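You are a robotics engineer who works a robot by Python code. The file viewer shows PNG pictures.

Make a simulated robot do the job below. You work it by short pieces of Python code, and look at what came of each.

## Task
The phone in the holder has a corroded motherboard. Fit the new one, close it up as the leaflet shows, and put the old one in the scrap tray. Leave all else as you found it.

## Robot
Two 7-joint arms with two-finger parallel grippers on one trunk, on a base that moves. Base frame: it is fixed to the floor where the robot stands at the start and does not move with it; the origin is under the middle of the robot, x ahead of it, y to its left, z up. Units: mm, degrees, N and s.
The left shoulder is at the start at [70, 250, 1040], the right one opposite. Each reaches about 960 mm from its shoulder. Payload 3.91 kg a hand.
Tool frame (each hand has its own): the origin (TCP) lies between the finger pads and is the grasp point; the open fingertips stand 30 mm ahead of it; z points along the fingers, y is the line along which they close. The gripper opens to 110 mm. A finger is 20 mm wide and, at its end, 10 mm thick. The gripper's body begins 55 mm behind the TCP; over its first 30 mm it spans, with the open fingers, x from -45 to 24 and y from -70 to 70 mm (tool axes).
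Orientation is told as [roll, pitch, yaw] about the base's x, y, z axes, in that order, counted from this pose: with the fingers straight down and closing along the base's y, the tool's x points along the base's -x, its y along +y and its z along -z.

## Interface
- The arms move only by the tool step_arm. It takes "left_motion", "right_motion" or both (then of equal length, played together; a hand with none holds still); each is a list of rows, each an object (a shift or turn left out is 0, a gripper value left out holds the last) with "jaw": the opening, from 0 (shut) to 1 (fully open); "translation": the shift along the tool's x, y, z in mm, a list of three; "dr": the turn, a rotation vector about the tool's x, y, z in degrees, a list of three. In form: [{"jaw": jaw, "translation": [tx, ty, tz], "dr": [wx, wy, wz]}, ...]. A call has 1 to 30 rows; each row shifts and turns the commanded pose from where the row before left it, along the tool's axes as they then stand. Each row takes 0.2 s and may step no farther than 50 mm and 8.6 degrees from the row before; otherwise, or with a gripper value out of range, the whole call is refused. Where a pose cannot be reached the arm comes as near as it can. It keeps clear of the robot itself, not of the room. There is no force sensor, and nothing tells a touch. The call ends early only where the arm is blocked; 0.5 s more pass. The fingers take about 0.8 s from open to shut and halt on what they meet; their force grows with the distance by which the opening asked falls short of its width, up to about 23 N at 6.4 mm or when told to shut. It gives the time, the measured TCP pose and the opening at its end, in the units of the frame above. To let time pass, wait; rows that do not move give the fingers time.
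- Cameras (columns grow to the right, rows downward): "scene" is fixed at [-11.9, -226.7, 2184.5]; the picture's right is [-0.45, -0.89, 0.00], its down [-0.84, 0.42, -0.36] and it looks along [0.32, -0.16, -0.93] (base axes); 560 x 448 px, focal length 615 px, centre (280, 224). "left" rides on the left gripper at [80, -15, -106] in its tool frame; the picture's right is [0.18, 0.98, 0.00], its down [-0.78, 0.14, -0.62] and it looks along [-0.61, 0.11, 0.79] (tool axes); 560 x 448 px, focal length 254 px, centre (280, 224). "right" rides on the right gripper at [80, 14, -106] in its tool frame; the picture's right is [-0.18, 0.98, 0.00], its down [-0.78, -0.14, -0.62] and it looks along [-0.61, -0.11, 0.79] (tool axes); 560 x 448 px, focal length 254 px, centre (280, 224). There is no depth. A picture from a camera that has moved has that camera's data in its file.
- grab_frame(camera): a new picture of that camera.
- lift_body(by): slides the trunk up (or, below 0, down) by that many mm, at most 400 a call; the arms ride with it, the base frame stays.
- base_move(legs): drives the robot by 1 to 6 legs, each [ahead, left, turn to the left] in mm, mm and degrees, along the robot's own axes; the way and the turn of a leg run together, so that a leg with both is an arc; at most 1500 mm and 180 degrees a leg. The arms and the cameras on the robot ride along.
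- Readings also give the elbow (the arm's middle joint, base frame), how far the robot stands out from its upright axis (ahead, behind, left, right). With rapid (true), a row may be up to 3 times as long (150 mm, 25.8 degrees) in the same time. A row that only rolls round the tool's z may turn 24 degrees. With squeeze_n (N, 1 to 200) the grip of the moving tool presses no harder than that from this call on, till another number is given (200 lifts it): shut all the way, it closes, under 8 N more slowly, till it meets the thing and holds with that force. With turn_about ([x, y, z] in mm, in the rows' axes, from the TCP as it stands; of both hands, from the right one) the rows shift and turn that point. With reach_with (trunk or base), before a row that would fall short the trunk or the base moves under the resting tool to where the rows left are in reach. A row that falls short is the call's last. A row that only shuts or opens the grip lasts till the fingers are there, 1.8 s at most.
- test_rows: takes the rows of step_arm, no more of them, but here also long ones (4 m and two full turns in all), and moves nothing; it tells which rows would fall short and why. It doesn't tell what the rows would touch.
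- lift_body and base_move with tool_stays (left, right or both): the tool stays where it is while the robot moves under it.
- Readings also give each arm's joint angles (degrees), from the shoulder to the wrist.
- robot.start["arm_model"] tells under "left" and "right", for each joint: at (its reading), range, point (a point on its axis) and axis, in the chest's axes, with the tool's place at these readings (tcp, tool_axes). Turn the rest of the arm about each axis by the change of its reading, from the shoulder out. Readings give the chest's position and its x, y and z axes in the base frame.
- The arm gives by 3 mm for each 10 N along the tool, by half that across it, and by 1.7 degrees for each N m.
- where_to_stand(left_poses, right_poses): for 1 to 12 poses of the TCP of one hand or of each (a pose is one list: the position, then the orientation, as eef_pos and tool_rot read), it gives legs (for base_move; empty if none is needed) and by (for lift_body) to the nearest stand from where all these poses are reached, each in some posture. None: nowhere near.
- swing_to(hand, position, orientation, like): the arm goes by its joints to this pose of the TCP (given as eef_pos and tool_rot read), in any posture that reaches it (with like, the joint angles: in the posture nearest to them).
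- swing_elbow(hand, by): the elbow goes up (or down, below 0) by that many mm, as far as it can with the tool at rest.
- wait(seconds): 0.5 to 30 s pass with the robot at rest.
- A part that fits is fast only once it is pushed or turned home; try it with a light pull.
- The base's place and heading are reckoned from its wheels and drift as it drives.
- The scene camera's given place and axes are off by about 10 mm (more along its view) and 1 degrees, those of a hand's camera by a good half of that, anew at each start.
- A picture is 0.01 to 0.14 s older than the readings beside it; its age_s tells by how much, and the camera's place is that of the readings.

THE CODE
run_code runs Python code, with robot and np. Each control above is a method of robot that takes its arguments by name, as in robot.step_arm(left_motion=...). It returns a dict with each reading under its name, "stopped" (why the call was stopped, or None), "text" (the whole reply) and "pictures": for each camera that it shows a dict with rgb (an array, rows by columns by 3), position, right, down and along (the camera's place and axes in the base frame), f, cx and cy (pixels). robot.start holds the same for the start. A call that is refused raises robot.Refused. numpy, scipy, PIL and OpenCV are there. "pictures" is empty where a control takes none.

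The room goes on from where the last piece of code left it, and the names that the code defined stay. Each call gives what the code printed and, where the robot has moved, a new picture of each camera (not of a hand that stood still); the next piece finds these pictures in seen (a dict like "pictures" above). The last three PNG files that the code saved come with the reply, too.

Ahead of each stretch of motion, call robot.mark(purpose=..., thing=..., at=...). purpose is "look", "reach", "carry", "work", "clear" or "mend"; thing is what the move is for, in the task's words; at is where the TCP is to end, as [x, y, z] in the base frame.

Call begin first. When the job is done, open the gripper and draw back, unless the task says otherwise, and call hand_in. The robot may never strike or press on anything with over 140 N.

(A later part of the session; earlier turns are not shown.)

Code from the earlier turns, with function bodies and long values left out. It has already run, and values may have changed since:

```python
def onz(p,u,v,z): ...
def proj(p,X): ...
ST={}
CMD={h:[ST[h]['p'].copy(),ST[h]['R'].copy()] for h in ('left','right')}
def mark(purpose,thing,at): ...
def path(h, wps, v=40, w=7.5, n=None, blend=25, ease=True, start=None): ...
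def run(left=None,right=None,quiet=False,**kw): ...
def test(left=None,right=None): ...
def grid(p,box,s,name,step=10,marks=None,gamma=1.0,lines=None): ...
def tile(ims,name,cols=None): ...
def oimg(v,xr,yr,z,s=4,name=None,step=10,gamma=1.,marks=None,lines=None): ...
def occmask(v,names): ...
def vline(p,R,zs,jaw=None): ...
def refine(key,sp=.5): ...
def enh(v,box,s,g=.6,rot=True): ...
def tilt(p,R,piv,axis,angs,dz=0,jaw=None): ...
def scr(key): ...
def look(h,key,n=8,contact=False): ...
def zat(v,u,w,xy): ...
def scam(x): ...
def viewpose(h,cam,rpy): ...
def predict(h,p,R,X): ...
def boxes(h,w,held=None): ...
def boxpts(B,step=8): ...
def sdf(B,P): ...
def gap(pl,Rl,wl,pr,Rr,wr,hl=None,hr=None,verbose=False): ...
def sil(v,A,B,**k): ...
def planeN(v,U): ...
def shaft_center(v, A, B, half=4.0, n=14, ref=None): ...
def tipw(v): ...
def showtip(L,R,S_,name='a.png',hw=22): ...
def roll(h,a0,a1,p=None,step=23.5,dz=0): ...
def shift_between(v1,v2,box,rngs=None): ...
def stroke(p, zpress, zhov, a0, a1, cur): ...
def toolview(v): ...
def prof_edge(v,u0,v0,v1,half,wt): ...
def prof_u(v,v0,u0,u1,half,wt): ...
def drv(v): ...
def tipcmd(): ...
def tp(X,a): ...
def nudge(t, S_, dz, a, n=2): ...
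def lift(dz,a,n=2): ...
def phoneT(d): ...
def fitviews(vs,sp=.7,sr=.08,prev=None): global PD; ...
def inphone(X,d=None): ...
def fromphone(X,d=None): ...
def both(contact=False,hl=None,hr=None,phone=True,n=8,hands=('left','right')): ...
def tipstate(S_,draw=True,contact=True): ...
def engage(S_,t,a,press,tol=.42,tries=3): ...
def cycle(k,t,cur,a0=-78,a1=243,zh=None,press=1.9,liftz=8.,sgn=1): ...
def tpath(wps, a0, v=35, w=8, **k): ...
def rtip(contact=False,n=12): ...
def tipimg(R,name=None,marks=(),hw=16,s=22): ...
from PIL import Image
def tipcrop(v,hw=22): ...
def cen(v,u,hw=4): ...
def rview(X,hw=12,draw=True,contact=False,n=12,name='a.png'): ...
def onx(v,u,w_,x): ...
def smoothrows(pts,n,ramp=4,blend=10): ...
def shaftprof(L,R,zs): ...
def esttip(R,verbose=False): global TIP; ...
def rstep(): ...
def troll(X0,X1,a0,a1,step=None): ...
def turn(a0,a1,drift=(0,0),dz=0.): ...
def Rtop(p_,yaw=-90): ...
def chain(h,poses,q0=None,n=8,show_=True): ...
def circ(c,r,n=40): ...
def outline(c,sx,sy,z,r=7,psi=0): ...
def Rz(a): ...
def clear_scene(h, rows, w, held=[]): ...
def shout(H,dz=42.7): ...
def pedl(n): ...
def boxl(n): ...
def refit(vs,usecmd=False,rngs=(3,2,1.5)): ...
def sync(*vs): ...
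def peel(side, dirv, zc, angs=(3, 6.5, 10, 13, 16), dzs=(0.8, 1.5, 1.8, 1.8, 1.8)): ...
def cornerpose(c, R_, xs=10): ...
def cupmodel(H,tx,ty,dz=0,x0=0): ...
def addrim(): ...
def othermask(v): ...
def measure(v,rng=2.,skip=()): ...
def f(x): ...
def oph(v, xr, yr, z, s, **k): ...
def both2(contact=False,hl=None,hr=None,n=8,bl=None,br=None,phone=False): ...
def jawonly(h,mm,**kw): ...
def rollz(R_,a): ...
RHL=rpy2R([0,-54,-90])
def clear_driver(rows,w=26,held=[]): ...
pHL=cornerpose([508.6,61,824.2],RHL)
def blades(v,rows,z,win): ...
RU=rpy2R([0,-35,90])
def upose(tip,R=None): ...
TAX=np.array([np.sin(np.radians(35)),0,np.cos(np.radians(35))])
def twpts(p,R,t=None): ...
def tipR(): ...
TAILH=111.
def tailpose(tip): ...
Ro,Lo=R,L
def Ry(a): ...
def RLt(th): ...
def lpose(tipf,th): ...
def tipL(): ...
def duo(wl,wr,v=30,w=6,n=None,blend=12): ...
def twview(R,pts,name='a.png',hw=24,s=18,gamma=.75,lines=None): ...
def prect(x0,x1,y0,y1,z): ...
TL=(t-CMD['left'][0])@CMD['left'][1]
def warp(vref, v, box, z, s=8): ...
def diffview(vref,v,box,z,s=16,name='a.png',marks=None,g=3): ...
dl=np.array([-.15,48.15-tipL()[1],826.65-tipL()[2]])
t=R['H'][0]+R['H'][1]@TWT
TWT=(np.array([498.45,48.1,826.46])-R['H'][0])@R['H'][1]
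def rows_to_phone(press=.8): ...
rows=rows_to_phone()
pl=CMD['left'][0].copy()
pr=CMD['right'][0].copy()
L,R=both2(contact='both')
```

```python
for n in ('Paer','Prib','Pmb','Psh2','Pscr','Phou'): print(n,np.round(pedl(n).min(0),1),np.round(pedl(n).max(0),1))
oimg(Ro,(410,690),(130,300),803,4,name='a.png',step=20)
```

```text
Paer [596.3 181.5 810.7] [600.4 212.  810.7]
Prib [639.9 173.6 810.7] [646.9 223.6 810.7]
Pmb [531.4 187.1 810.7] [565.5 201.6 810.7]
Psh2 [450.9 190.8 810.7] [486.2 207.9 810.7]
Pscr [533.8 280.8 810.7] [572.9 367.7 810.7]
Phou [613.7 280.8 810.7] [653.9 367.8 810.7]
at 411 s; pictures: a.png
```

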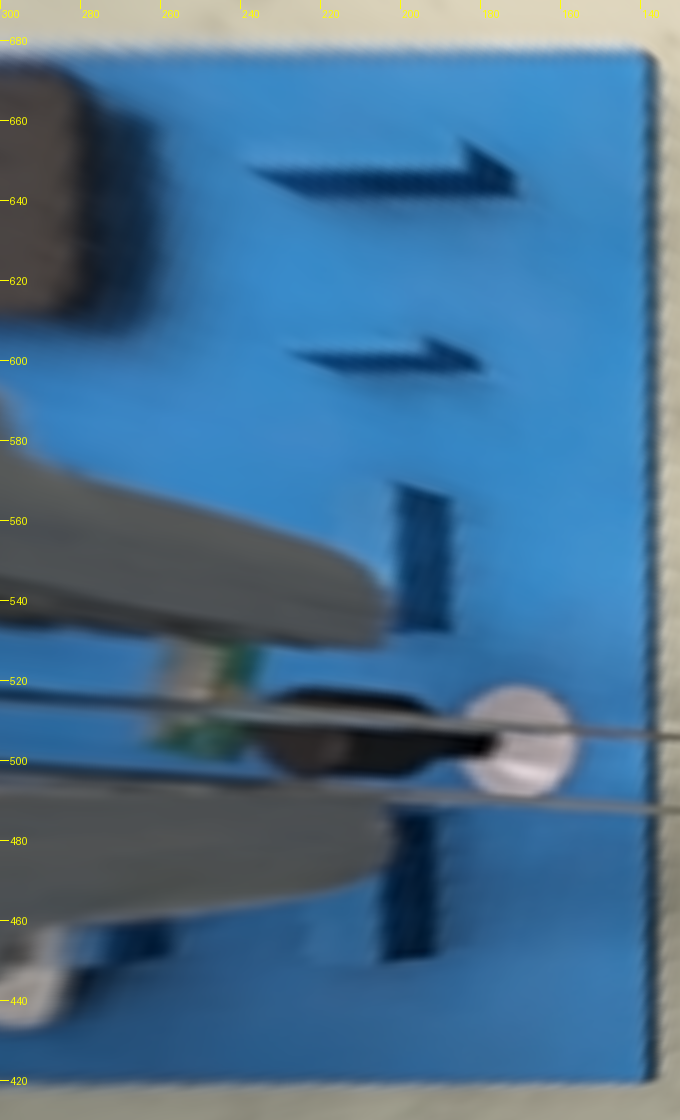

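```python
def tail_for(tipc,th=0):   # left TCP whose fingertip corner is on the tail, tweezers upright with tips centred on tipc
    return cornerpose(np.asarray(tipc,float)+[0,0,TAILH],RLt(th))
def transfer_out(tip1,th,lift=14,zc=850,hover=4,n=None,jl=14,corr=(0,-2.,.6)):
    t0=tipR();pl0=CMD['left'][0].copy();Rr=CMD['right'][1]
    ta=t0+[0,0,lift]
    rr=[(upose(t0+[0,0,lift*.35],Rr),Rr,None),(upose(ta,Rr),Rr,None)]
    ll=[(pl0.copy(),RHL,72),(pl0+[0,0,2.5],RHL,72)]
    tip1=np.asarray(tip1,float);te=tip1+[0,0,hover]
    d=te-ta;w1=ta+d*.12;w1[2]=zc;w2=ta+d*.9;w2[2]=max(zc-15,te[2]+14)
    pr_=path('right',[(upose(w1),RU),(upose(w2),RU),(upose(te),RU)],v=30,blend=18,n=n,start=(upose(ta,Rr),Rr));n=len(pr_)
    pt=tail_for(ta,th)+corr;s0=pl0+[0,0,2.5]
    rel=path('left',[(np.array([(s0[0]+2*pt[0])/3,max(pt[1]+16,s0[1]+4),pt[2]-45]),RHL,72),(pt+[0,9,0],RLt(th),40),(pt,RLt(th),jl)],v=28,blend=14,n=max(6,n-2),start=(s0,RHL))
    rel+= [rel[-1]]*(n-len(rel))
    for (p,R_,_),(q,Rq,j) in zip(pr_,rel): ll.append((q+(p-upose(ta)),Rq,j))
    return ll,rr+pr_
def chk(ll,rr,wr=6):
    print([round(gap(a[0],a[1],a[2] or 1,b[0],b[1],wr)) for a,b in zip(ll,rr)])
    print('max step',max(np.linalg.norm(x[i+1][0]-x[i][0]) for x in (ll,rr) for i in range(len(x)-1)))
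    test(left=ll,right=rr)
RIBP=np.array([620,236,802.95])
ll,rr=transfer_out(RIBP,2.2,n=12,hover=6)
chk(ll,rr)
for a,b in zip(ll,rr): print(a[0].round(0),a[2],(b[0]+RU@TWT).round(0))
```

```text
[44, 46, 43, 33, 23, 18, 18, 16, 20, 27, 22, 17, 17, 17]
max step 27.533087599932685
every row is in reach
[508.  77. 847.] 72 [498.  48. 836.]
[508.  77. 850.] 72 [498.  48. 845.]
[514.  87. 860.] 72 [504.  57. 847.]
[524. 105. 877.] 72 [516.  75. 849.]
[534. 124. 892.] 72 [527.  93. 848.]
[544. 143. 906.] 72 [539. 111. 846.]
[555. 161. 920.] 72 [551. 129. 844.]
[565. 179. 934.] 72 [562. 147. 842.]
[575. 196. 948.] 40 [574. 165. 840.]
[586. 211. 961.] 40 [586. 183. 839.]
[596. 224. 972.] 14 [597. 201. 837.]
[607. 234. 968.] 14 [608. 217. 831.]
[615. 247. 954.] 14 [616. 230. 817.]
[619. 252. 946.] 14 [620. 236. 809.]
at 411 s; pictures: scene
```

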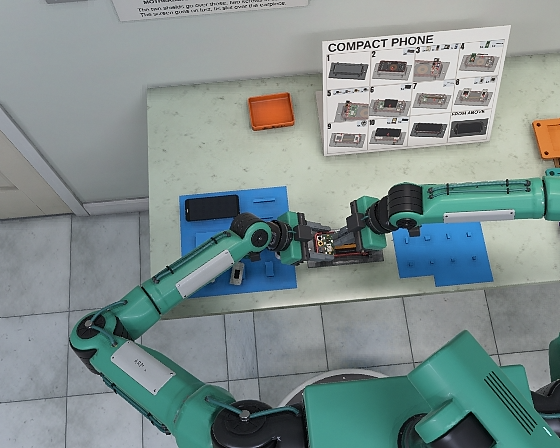

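```python
def transfer_out(tip1,th,lift=16,zc=850,hover=4,n=None,jl=14,corr=(0,-2.,.6)):
    t0=tipR();pl0=CMD['left'][0].copy();Rr=CMD['right'][1]
    ta=t0+[0,0,lift]
    rr=[(upose(t0+[0,0,lift*f],Rr),Rr,None) for f in (.25,.65,1)]
    s0=pl0+[0,0,13]
    ll=[(pl0.copy(),RHL,72),(pl0+[0,0,2.5],RHL,72),(s0,RHL,72)]
    tip1=np.asarray(tip1,float);te=tip1+[0,0,hover]
    d=te-ta;w1=ta+d*.12;w1[2]=zc;w2=ta+d*.9;w2[2]=max(zc-15,te[2]+14)
    pr_=path('right',[(upose(w1),RU),(upose(w2),RU),(upose(te),RU)],v=30,blend=18,n=n,start=(upose(ta,Rr),Rr));n=len(pr_)
    pt=tail_for(ta,th)+corr
    rel=path('left',[(np.array([(s0[0]+2*pt[0])/3,max(pt[1]+16,s0[1]+4),pt[2]-45]),RHL,72),(pt+[0,9,0],RLt(th),40),(pt,RLt(th),jl)],v=28,blend=14,n=max(6,n-2),start=(s0,RHL))
    rel+= [rel[-1]]*(n-len(rel))
    for (p,R_,_),(q,Rq,j) in zip(pr_,rel): ll.append((q+(p-upose(ta)),Rq,j))
    return ll,rr+pr_
ll,rr=transfer_out(RIBP,2.2,n=11,hover=6)
print([round(gap(a[0],a[1],a[2] or 1,b[0],b[1],6)) for a,b in zip(ll,rr)])
mark('carry','ribbon to the mat',rr[-1][0])
run(left=ll,right=rr)
L,R=both2()
t=R['H'][0]+R['H'][1]@TWT;ax=-R['H'][1]@TAX;print(t,tail_for(t,2.2))
tile([grid(L,(230,0,340,230),4,None,marks=[proj(L,t+ax*s) for s in (100,107,111,120)]),grid(R,(230,0,340,170),5.4,None,marks=[proj(R,t)])],'a.png')
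```

```text
[43, 46, 43, 37, 26, 19, 18, 15, 19, 26, 22, 17, 17, 17]
left p [619.47 253.5  946.4 ] rpy [  3.8 -53.8 -93.3] w 13.4 err [0.46 1.11 0.15] [ 0.14 -0.04 -0.23] q [ 56.  55. -60.  90. 120. -66. -73.] e [ 281.  569. 1066.]
right p [621.06 216.06 884.2 ] rpy [ -0.1 -35.   89.8] w 4.9 err [ 1.    1.5  -0.98] [-0.   -0.08 -0.26] q [ 80.  -0. -98.  67. 100. -47. -29.] e [ 462. -223. 1119.]
chest [   6.89    6.3  1194.3 ] t 414.8
L [619.48 253.98 946.36] [  3.8  -53.76 -93.21] 17 R [621.01 215.83 884.41] [ -0.08 -34.99  89.85] 19 PD [-0.01  0.    0.26] ['roxN', 'riyL']
[621.11 237.25 808.18] [620.12 255.64 944.89]
at 415 s; pictures: scene, right, left, a.png
```

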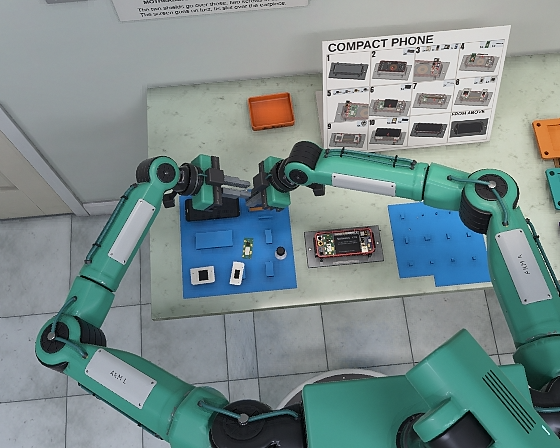

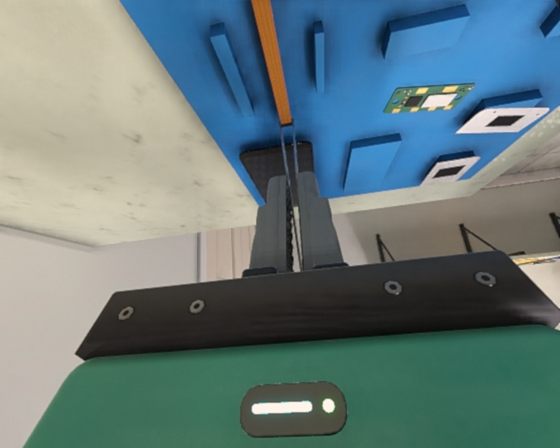

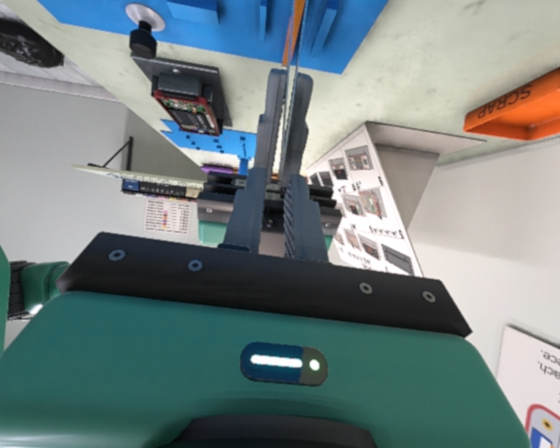

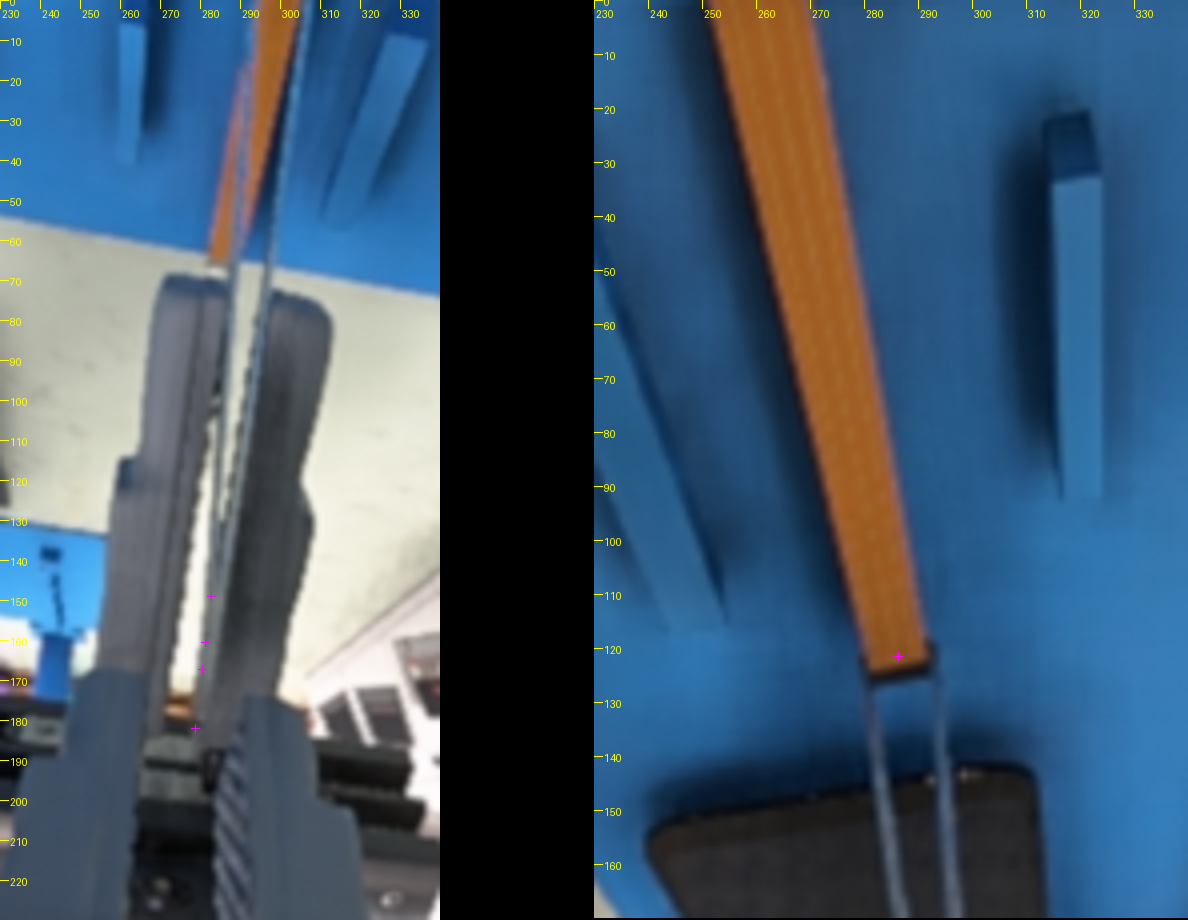

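```python
sync(L,R)
t=R['H'][0]+R['H'][1]@TWT;dz=802.95-t[2];te=t+[0,0,dz]
pr=CMD['right'][0].copy();pt=tail_for(te+[.5,0,0],2.2);pl=CMD['left'][0].copy()
ll=[(pl+(pt-pl)*.6,RLt(2.2),8),(pt,RLt(2.2),8),(pt,RLt(2.2),0),(pt,RLt(2.2),0)]
rr=[(pr+[0,0,dz*.6],RU,None),(pr+[0,0,dz],RU,None)]
run(left=ll,right=rr,quiet=True);print(ST['left']['w'])
La,Ra=both2(contact='both')
mark('clear','ribbon, let go',CMD['right'][0])
jawonly('right',8.3)
L,R=both2()
t=Ra['H'][0]+Ra['H'][1]@TWT;print(t)
tile([grid(Ra,(262,100,312,150),16,None,step=5,marks=[proj(Ra,t)]),grid(R,(262,100,312,150),16,None,step=5,marks=[proj(R,t)])],'a.png')
```

```text
1.2
L [620.89 255.72 939.68] [  3.53 -53.91 -93.  ] 18 R [621.15 215.59 879.2 ] [ -0.07 -34.97  89.79] 19 PD [0.02 0.05 0.26] ['roxN']
right jaw 8.3 w 7.7 dt 0.6
L [620.79 255.8  939.69] [  3.66 -53.88 -93.06] 18 R [621.15 215.75 879.13] [ -0.02 -34.92  89.8 ] 20 PD [0.03 0.05 0.26] ['roxN']
[621.27 236.98 802.95]
at 417 s; pictures: scene, right, left, a.png
```

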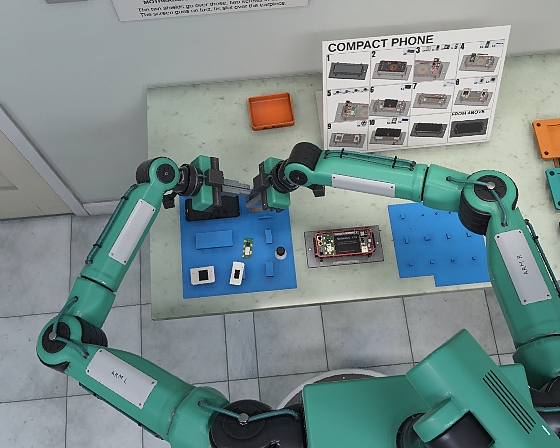

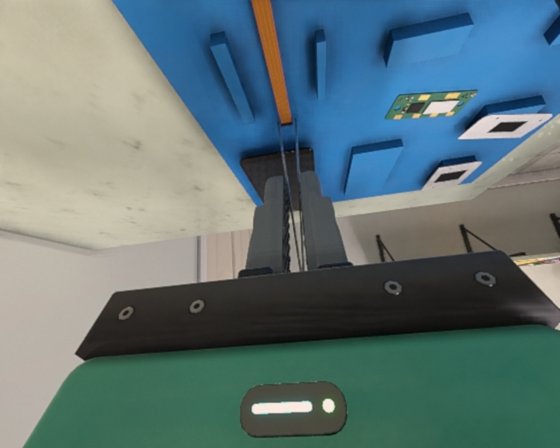

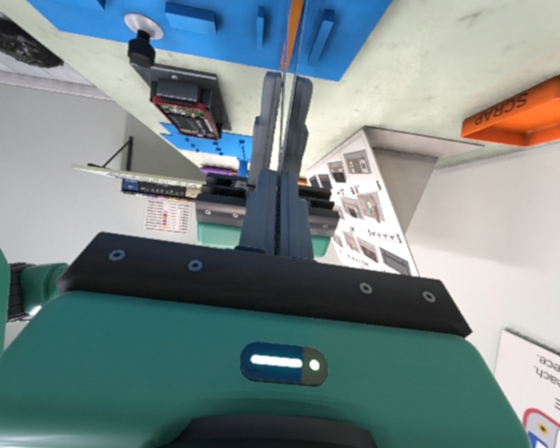

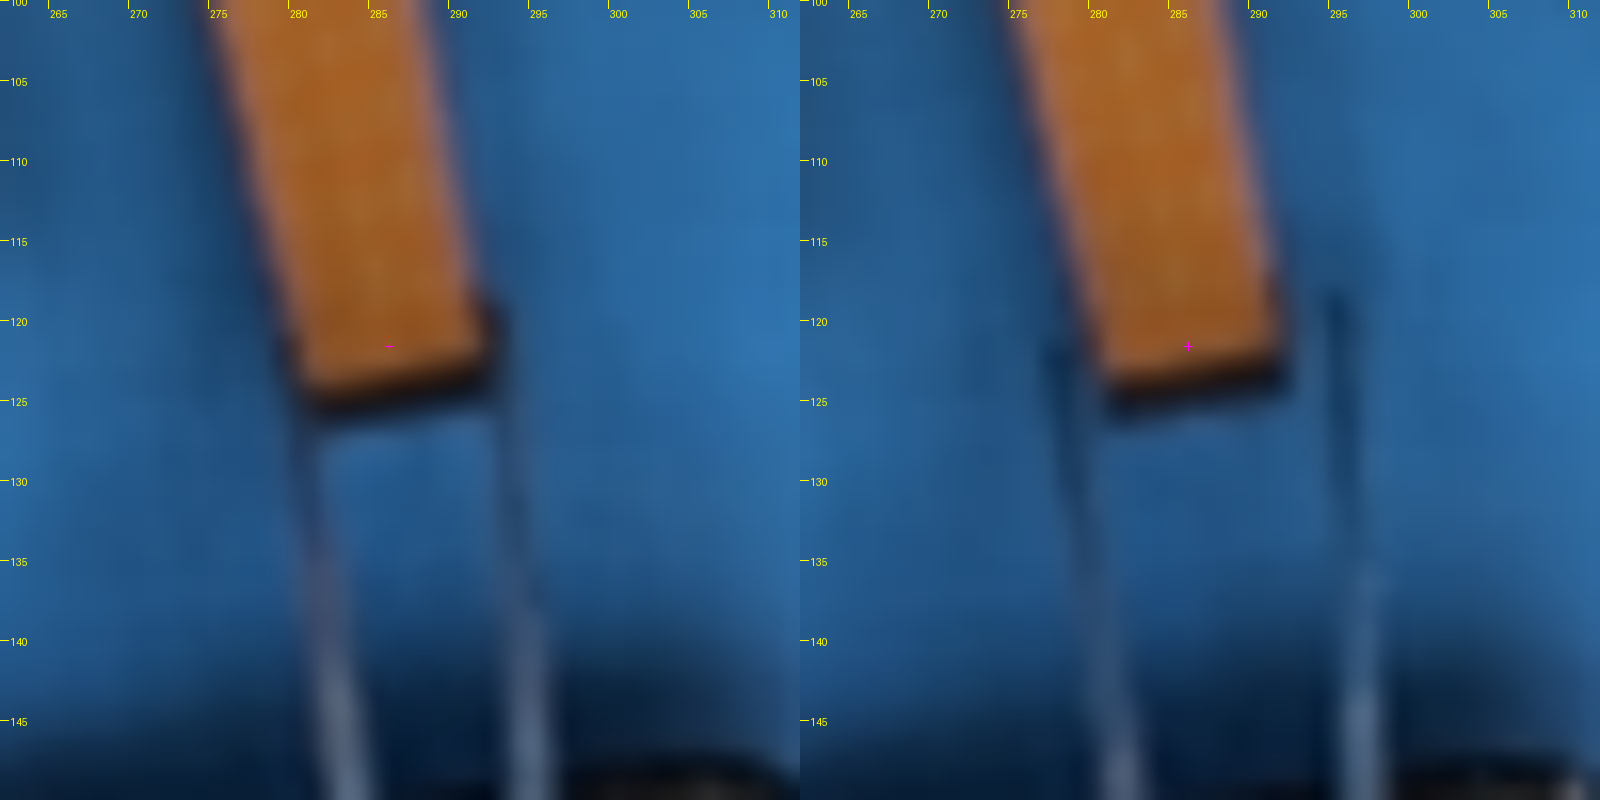

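```python
sync(L,R)
def setTL(L,R,uv,z):
    global TL
    X=onz(R,uv[0],uv[1],z)+[-.55,.75,0];TL=(X-CMD['left'][0])@CMD['left'][1];print('fixed tip',X,'TL',TL);return X
X=setTL(L,R,(278.0,121.0),802.95);print(onz(R,295.4,118,802.95))
RIB_AT=dict(tip=t.copy(),view=R)
def move_open(tipf,xc,th,zc=850,n=None,jr=20,cl=(0,0,0),cr=(0,0,0),v=32):
    # both hands take the open tweezers to the fixed-tip point tipf; the right fingers are centred on xc
    t0=tipL();r0=tipR();tipf=np.asarray(tipf,float);d=tipf-t0
    w1=t0+d*.05;w1[2]=max(t0[2]+16,(zc+t0[2])/2);w2=t0+d*.4;w2[2]=zc;w3=t0+d*.93;w3[2]=max(tipf[2]+12,zc-8)
    T=path('left',[(w1,RLt(th)),(w2,None),(w3,None),(tipf,None)],v=v,blend=16,n=n,start=(t0,CMD['left'][1]));n=len(T)
    o0=r0-t0;o1=np.array([xc-tipf[0],0,0])
    ll=[];rr=[]
    for i,(q,Rq,_) in enumerate(T):
        f=(i+1)/n;ll.append((q-Rq@TL+f*np.array(cl),Rq,None));rr.append((upose(q+o0+(o1-o0)*f)+f*np.array(cr),RU,jr))
    return ll,rr
CON={'black':(488.65,5.3),'ear':(500.0,5.2),'gold':(512.5,5.4),'silver':(525.65,5.3)};CY=64.5
xc,d=CON['black'];c=fromphone([xc,CY,827])
ll,rr=move_open([c[0]+d/2+.9,c[1],834.5],c[0],1.8,cl=(.5,-.5,.7),cr=(1,1.3,-.6))
print([round(gap(a[0],a[1],1,b[0],b[1],20)) for a,b in zip(ll,rr)],[np.round(a[0]+a[1]@TL) for a in ll])
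mark('reach','plug of the black module, with the tweezers',rr[-1][0])
run(left=ll,right=rr,quiet=True)
L,R=both2();print(L['H'][0]-CMD['left'][0],R['H'][0]-CMD['right'][0])
t=L['H'][0]+L['H'][1]@TL;print(t)
twview(R,[t+[.55,-.75,0],t+[-14.1,-.75,.3]],lines=[prect(xc-d/2,xc+d/2,62.6,66.3,827.9)])
```

```text
fixed tip [626.07 235.61 802.95] TL [98.83  0.02 96.77]
[614.81 235.07 802.95]
[18, 18, 18, 18, 18, 18, 18, 17, 17] [array([622., 230., 816.]), array([608., 213., 832.]), array([591., 190., 841.]), array([573., 167., 849.]), array([555., 144., 849.]), array([536., 120., 849.]), array([518.,  96., 848.]), array([500.,  74., 843.]), array([493.,  64., 835.])]
L [487.74  84.86 972.39] [  3.46 -53.93 -92.91] 8 R [488.33  43.32 911.13] [  0.03 -34.98  89.84] 15 PD [0.16 0.1  0.24] ['roxF', 'royR', 'rixN', 'roxN', 'roxF', 'royL', 'rixN']
[-0.47  0.71  0.42] [-1.2 -1.   1. ]
[492.58  64.7  835.63]
at 419 s; pictures: scene, right, left, a.png
```

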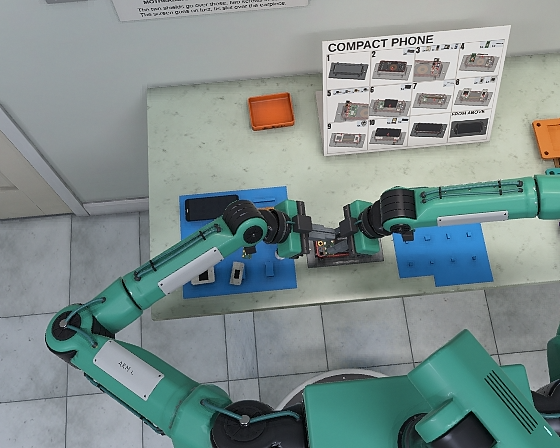

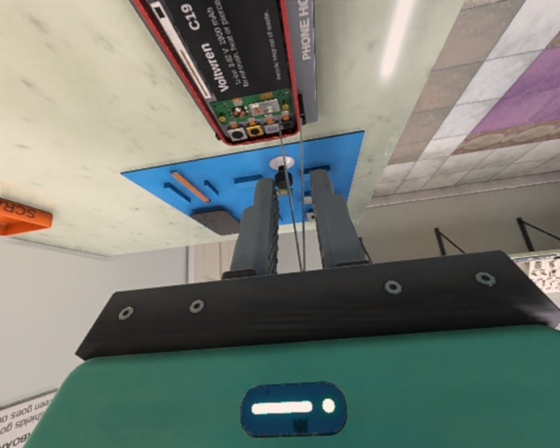

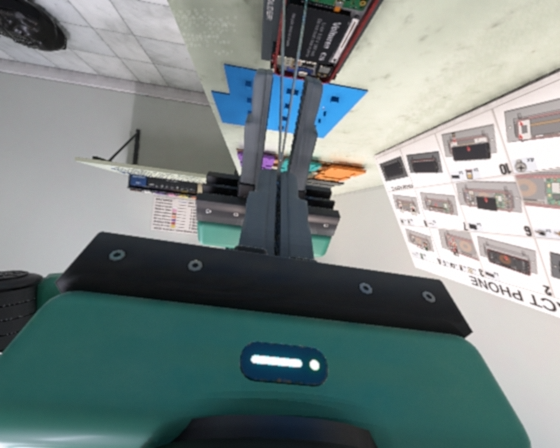

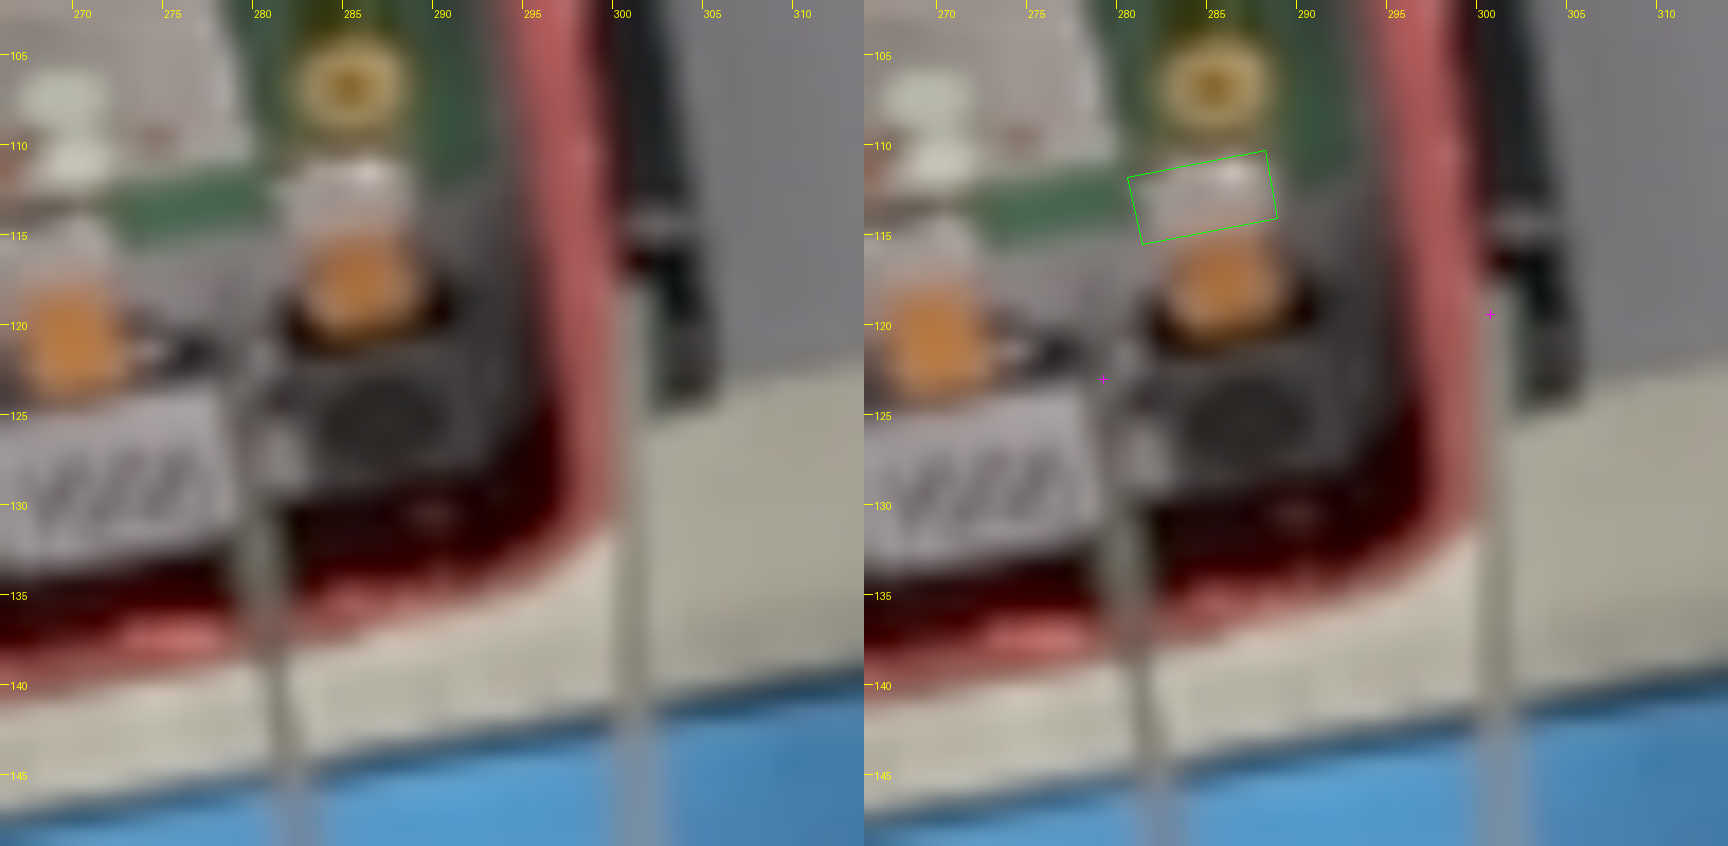

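```python
sync(L,R)
def bladeview(R,t,gp,z=None,rect=None,name='a.png',hw=22,s=19):
    tail=CMD['left'][0]+CMD['left'][1]@[10,0,30] if z is None else z
    ls=[]
    for q in (t+[.55,-.75,0],t+[-gp-.55,-.75,0]):
        e=q+(tail-q)*.2+[0,-2,0];ls.append([q,e])
    twview(R,[ls[0][0],ls[1][0]],name=name,hw=hw,s=s,lines=ls+(rect or []))
X=onz(R,301,118,t[2]-.0)+[14.0,.75,0];print(X,onz(R,280.4,133,t[2]+8.5))
X[0]=(X[0]+t[0])/2;X[1]=.7*X[1]+.3*t[1]
TL=(X-CMD['left'][0])@CMD['left'][1]
tf=np.array([c[0]+d/2+.8,c[1],833.2])
ll=[(lpose(tf,1.8),RLt(1.8),None)]*2;rr=[(upose([c[0]+.3,c[1],833.2]),RU,7.0)]*2
run(left=ll,right=rr,quiet=True);print(ST['right']['w'])
L,R=both2();t=L['H'][0]+L['H'][1]@TL;print(t,R['H'][0]+R['H'][1]@TWT)
bladeview(R,t,8.3,rect=[prect(xc-d/2,xc+d/2,62.6,66.3,827.9)])
```

```text
[492.23  63.65 835.63] [493.04  63.26 844.13]
8.1
L [487.03  85.8  970.32] [  3.61 -53.91 -93.02] 7 R [489.02  42.42 909.17] [ -0.06 -34.86  89.94] 16 PD [0.13 0.1  0.24] ['roxF', 'royR', 'rixN', 'roxN', 'roxF', 'royL']
[492.44  64.98 833.58] [489.06  63.67 832.89]
at 420 s; pictures: scene, right, a.png
```

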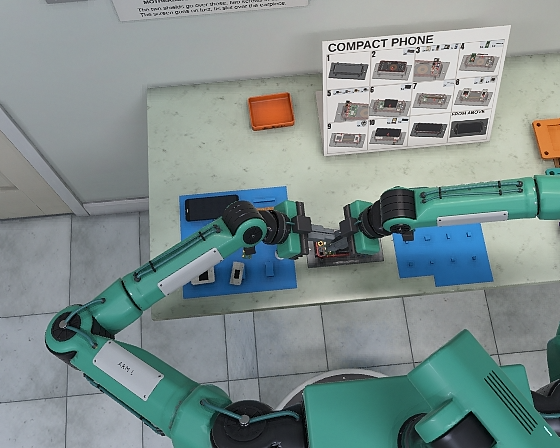

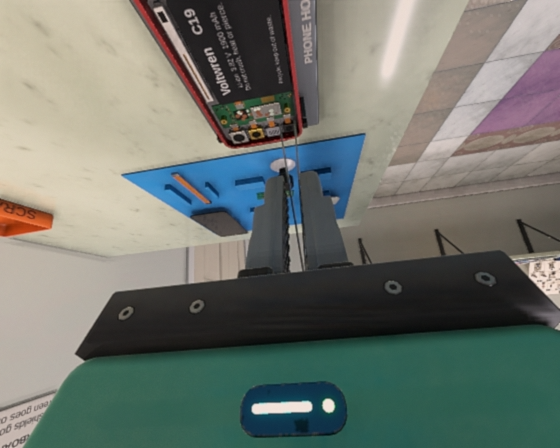

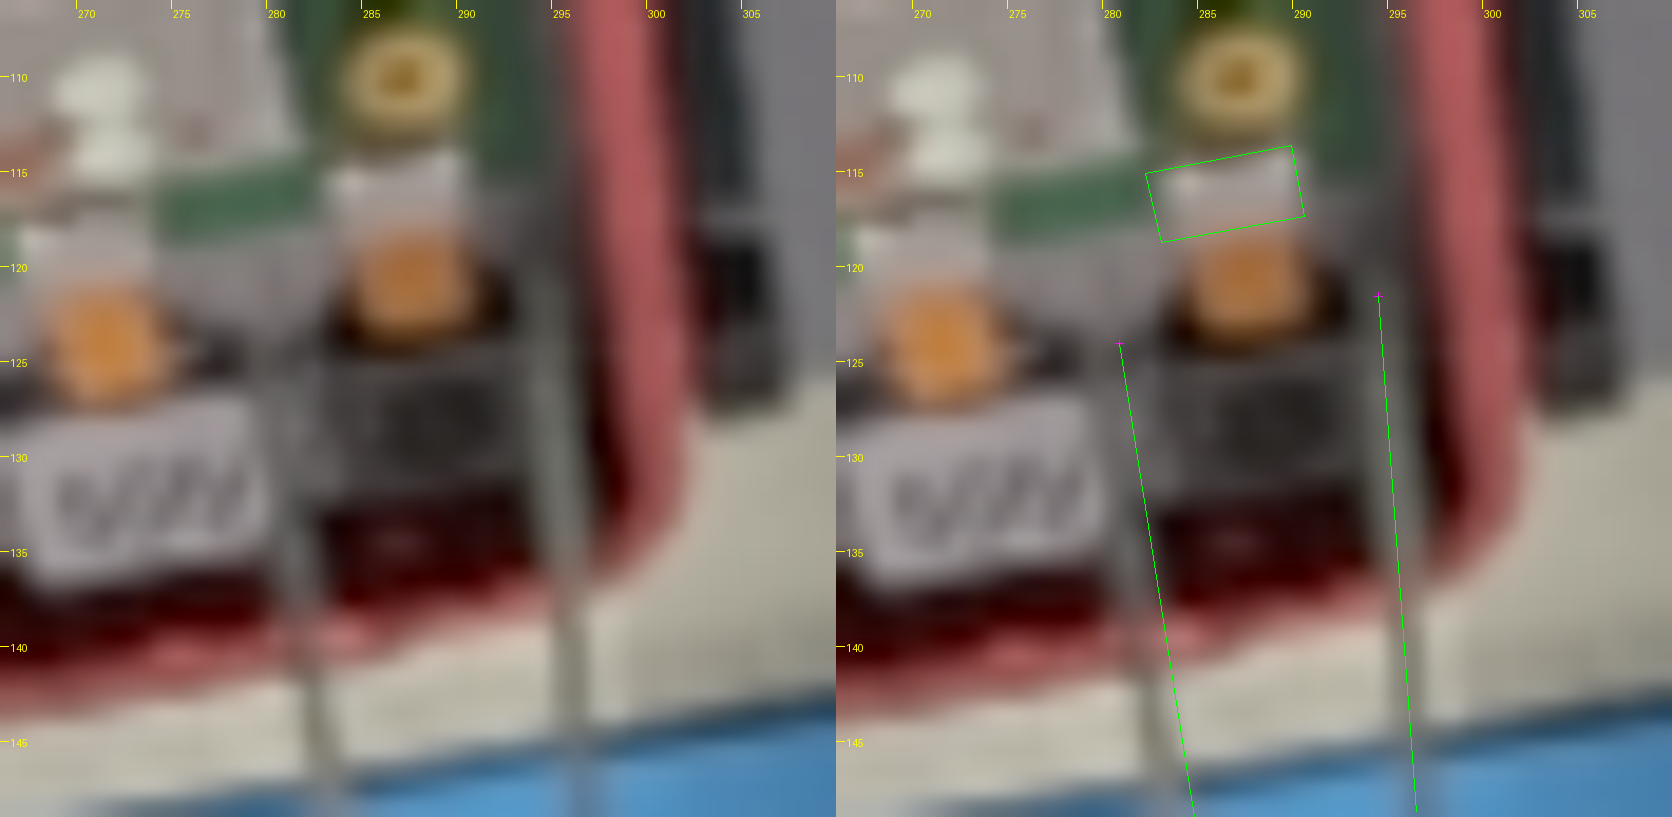

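```python
sync(L,R)
def descend(dx,dy,z,xc,n=3,yr=None):
    # left: shift the fixed tip by dx,dy and down to z; right: centre on xc at the same tip point
    t0=tipL();t1=np.array([t0[0]+dx,t0[1]+dy,z]);pl=CMD['left'][0].copy();pr=CMD['right'][0].copy();pe=upose([xc,t1[1] if yr is None else yr,z])
    ll=[];rr=[]
    for i in range(n):
        f=np.array([min(1,(i+1)/max(n-1,1))]*2+[(i+1)/n]);ll.append((pl+(t1-t0)*f,CMD['left'][1],None));rr.append((pr+(pe-pr)*f,RU,None))
    return ll,rr
ll,rr=descend(-.8,.4,826.65,c[0]+.1,yr=64.6)
mark('work','pinch the plug of the black module',rr[-1][0])
run(left=ll,right=rr,quiet=True)
La,Ra=both2();ta=La['H'][0]+La['H'][1]@TL;print(ta,Ra['H'][0]+Ra['H'][1]@TWT)
bladeview(Ra,ta+[.7,0,0],8.3,rect=[prect(xc-d/2,xc+d/2,62.6,66.3,827.9)])
```

```text
L [486.62  86.28 963.05] [  2.99 -53.9  -92.57] 7 R [488.5   43.41 903.35] [ -0.02 -34.85  89.92] 15 PD [0.09 0.09 0.19] ['roxF', 'royR', 'rixN', 'roxN', 'roxF', 'royL', 'rixN']
[491.15  65.53 826.27] [488.51  64.65 827.06]
at 421 s; pictures: scene, right, left, a.png
```

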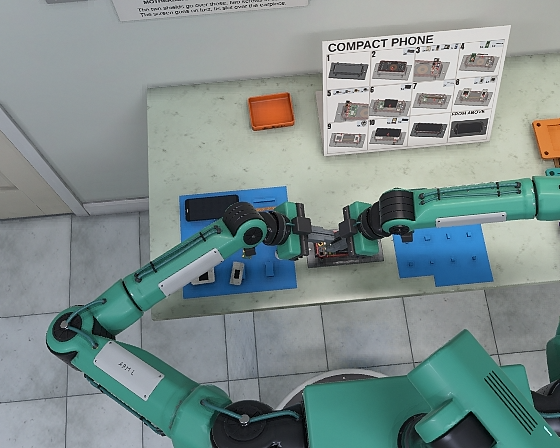

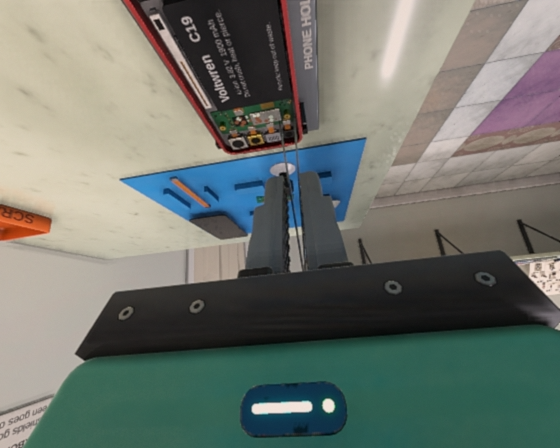

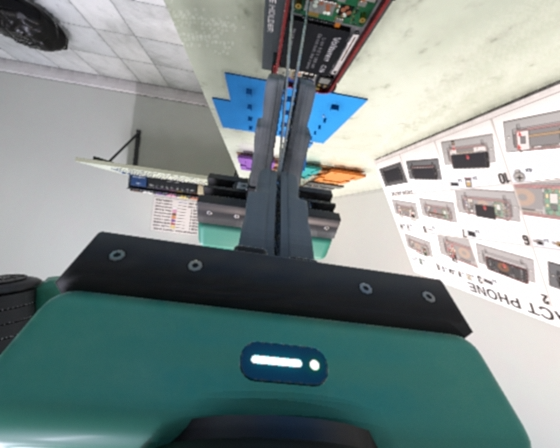

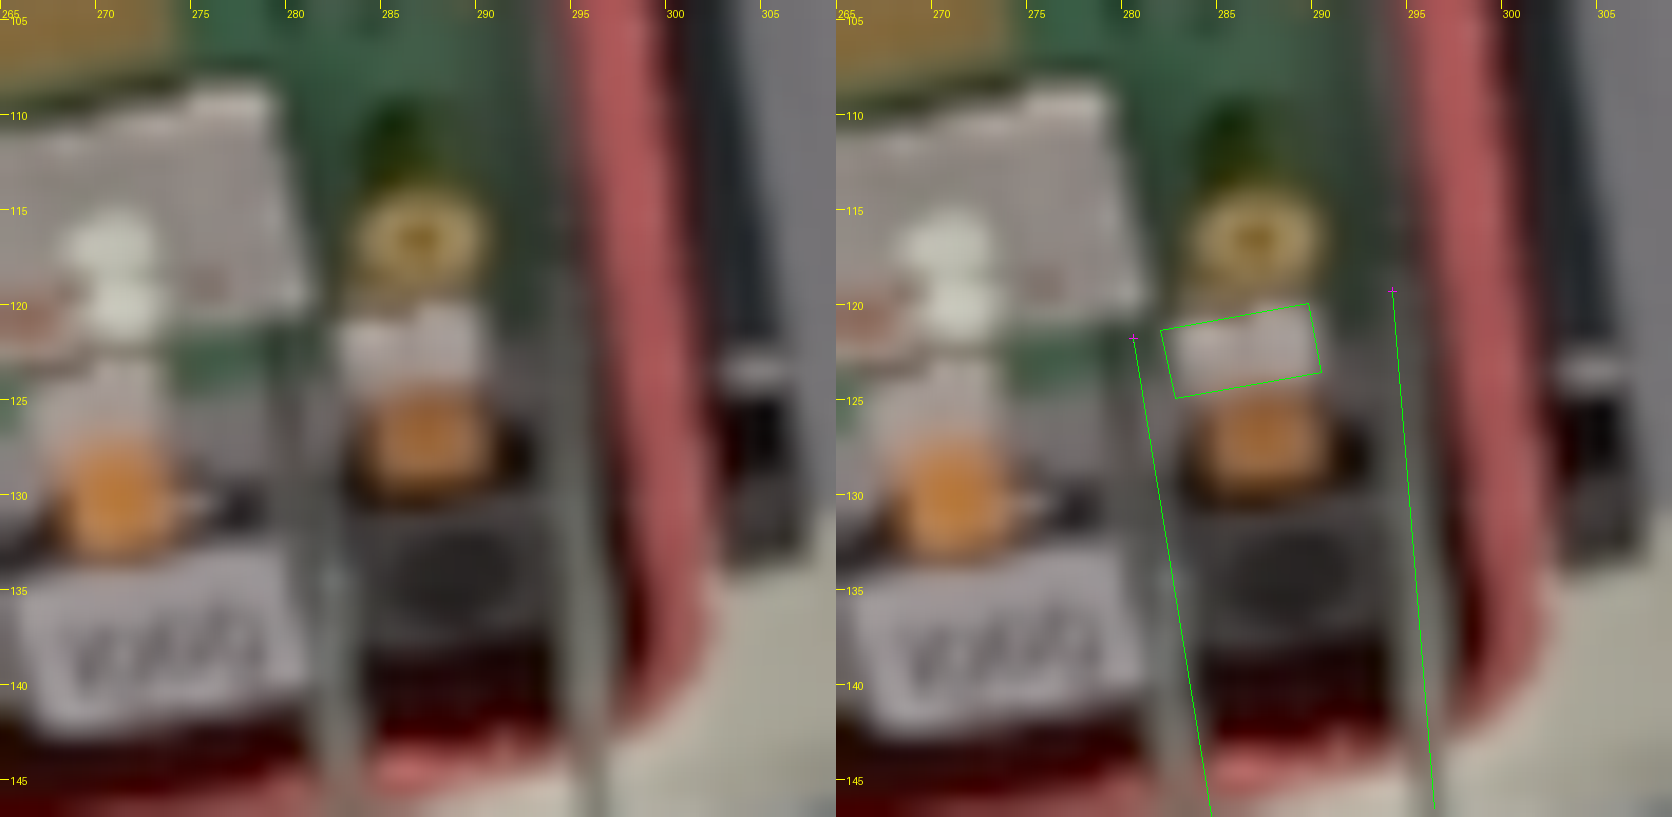

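```python
jawonly('right',0)
L,R=both2(contact='both')
t=R['H'][0]+R['H'][1]@TWT;print(t,L['H'][0]+L['H'][1]@TL)
twview(R,[t+[3.2,-.75,0],t+[-3.2,-.75,0]],lines=[prect(xc-d/2,xc+d/2,62.6,66.3,827.9)])
```

```text
right jaw 0 w 3.1 dt 0.6
L [486.67  86.22 963.14] [  2.91 -53.94 -92.46] 7 R [488.14  43.34 903.27] [ -0.   -34.8   89.97] 15 PD [0.35 0.1  0.15] ['roxF', 'royR', 'rixN', 'roxN', 'roxF', 'royL', 'rixN']
[488.09  64.51 826.97] [491.08  65.36 826.37]
at 422 s; pictures: scene, right, a.png
```

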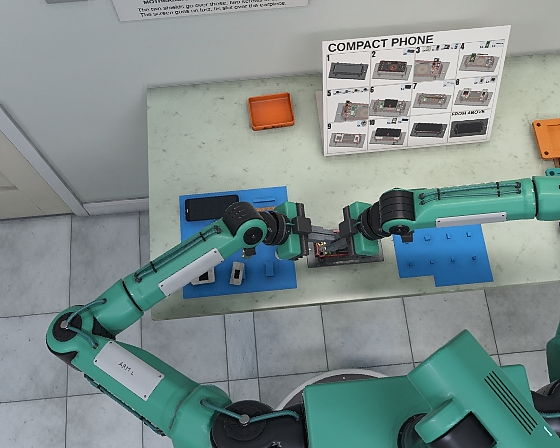

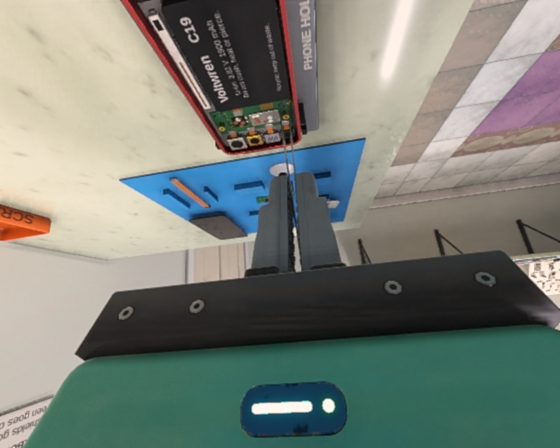

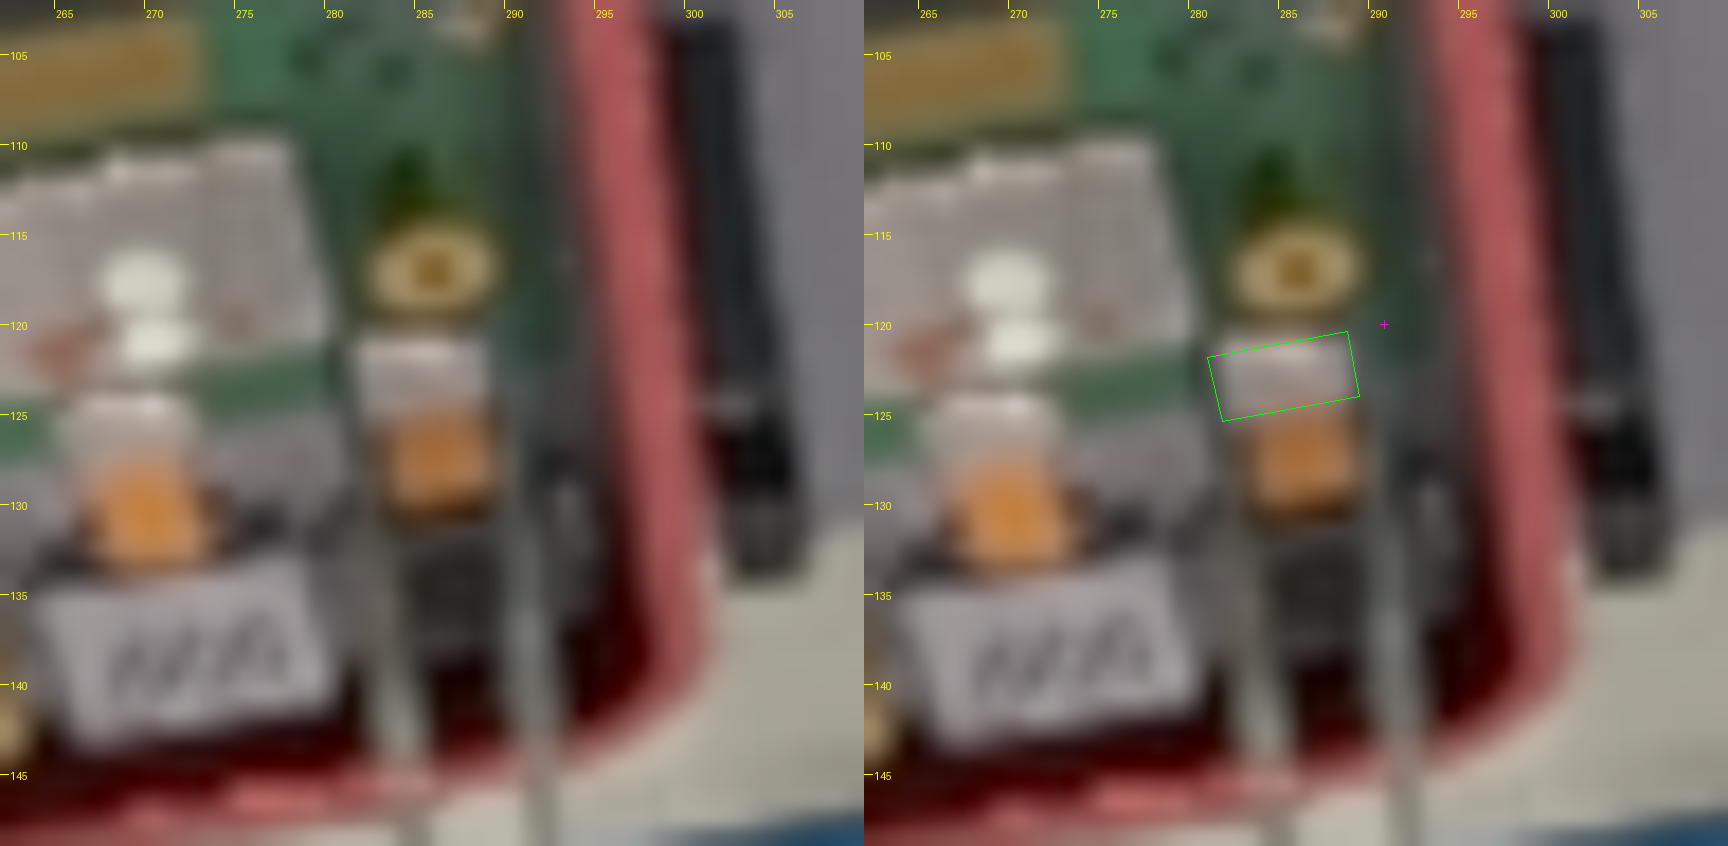

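```python
def rows_to_phone(comp=(0,1.5,.6)):
    p0,Rl=CMD['left'];pe=np.array([508.55,78.6,849.1])+comp
    yb=max(p0[1]+17,86)
    rows=[(p0.copy(),Rl,30),(p0+[0,3,0],Rl,50)]+path('left',[(np.array([(3*p0[0]+pe[0])/4,yb,p0[2]-40]),RHL,72),(np.array([pe[0],(yb+pe[1])/2+2,pe[2]+30]),RHL,72),(pe,RHL,72)],v=28,blend=14,start=(p0+[0,3,0],Rl))
    return rows
def lgap(rows,wr=5):
    out=[];prev=(CMD['left'][0],CMD['left'][1],1)
    for r_ in rows:
        out.append(min(round(gap(prev[0]+(r_[0]-prev[0])*f,r_[1],prev[2] if f<.6 else r_[2],*CMD['right'],wr)) for f in (.5,1)));prev=r_
    return out
TWT=(np.array([488.3,64.7,826.6])-R['H'][0])@R['H'][1];print(TWT)
rows=rows_to_phone();print(lgap(rows))
print(gap(np.array([508.55,78.6,848]),RHL,58,*CMD['right'],4))
```

```text
[26.22 -0.15 75.15]
[20, 21, 28, 24, 16, 8, 13, 22]
25.11870544583479
at 422 s; pictures: none, as the robot has not moved
```

```python
def rows_to_phone(comp=(0,1.5,.6)):
    p0,Rl=CMD['left'];pe=np.array([508.55,78.6,849.1])+comp
    yb=max(p0[1]+18,86)
    rows=[(p0.copy(),Rl,30),(p0+[0,3,0],Rl,50)]+path('left',[(np.array([(3*p0[0]+pe[0])/4,yb,p0[2]-40]),RHL,72),(np.array([(p0[0]+3*pe[0])/4,yb-2,pe[2]+48]),RHL,72),(np.array([pe[0],pe[1]+3,pe[2]+18]),RHL,72),(pe,RHL,72)],v=28,blend=12,start=(p0+[0,3,0],Rl))
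    return rows
def hold_and_pull(thing,up=4.5):
    rows=rows_to_phone();print(lgap(rows))
    mark('reach','phone, to hold it down',rows[-1][0])
    run(left=rows+[(rows[-1][0],RHL,0)]*3,quiet=True)
    L,R=both2(contact='right');print('w',ST['left']['w'],ST['right']['w']);sync(L)
    if not 57<ST['left']['w']<60.5: print('NOT HOLDING');return L,R
    pl=CMD['left'][0].copy();pr=CMD['right'][0].copy()
    mark('work','unplug '+thing,pr+[0,0,up])
    run(left=[(pl+[0,0,-.6],RHL,None)]+[(pl+[0,0,-1.],RHL,None)]*3,right=[(pr+[0,0,d*up/4],RU,None) for d in (.5,1.5,2.7,4)],quiet=True)
    L,R=both2(contact='both');print('w',ST['right']['w'],'lag',R['H'][0]-CMD['right'][0])
    tile([Image.fromarray(L['rgb']).crop((210,150,350,230)).resize((980,560),Image.BICUBIC),grid(R,(235,95,325,160),9,None,gamma=.75)],'a.png')
    return L,R
L,R=hold_and_pull('the black module')
```

```text
[20, 21, 28, 24, 16, 8, 12, 21]
L [508.28  78.73 849.03] [ -0.05 -54.07 -90.15] 4 R [488.52  43.13 903.59] [  0.18 -34.79  89.84] 10 PD [0.08 0.06 0.21] ['roxN', 'roxN', 'roxF', 'royL', 'rixN']
w 58.8 3.1
L [508.39  78.51 849.03] [ -0.19 -54.15 -90.18] 4 R [488.5   43.9  906.96] [  0.01 -34.79  89.9 ] 10 PD [0.06 0.02 0.21] ['roxN', 'roxN', 'roxF', 'royL', 'rixN']
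w 3.1 lag [-0.13  0.73 -0.42]
at 426 s; pictures: scene, right, left, a.png
```

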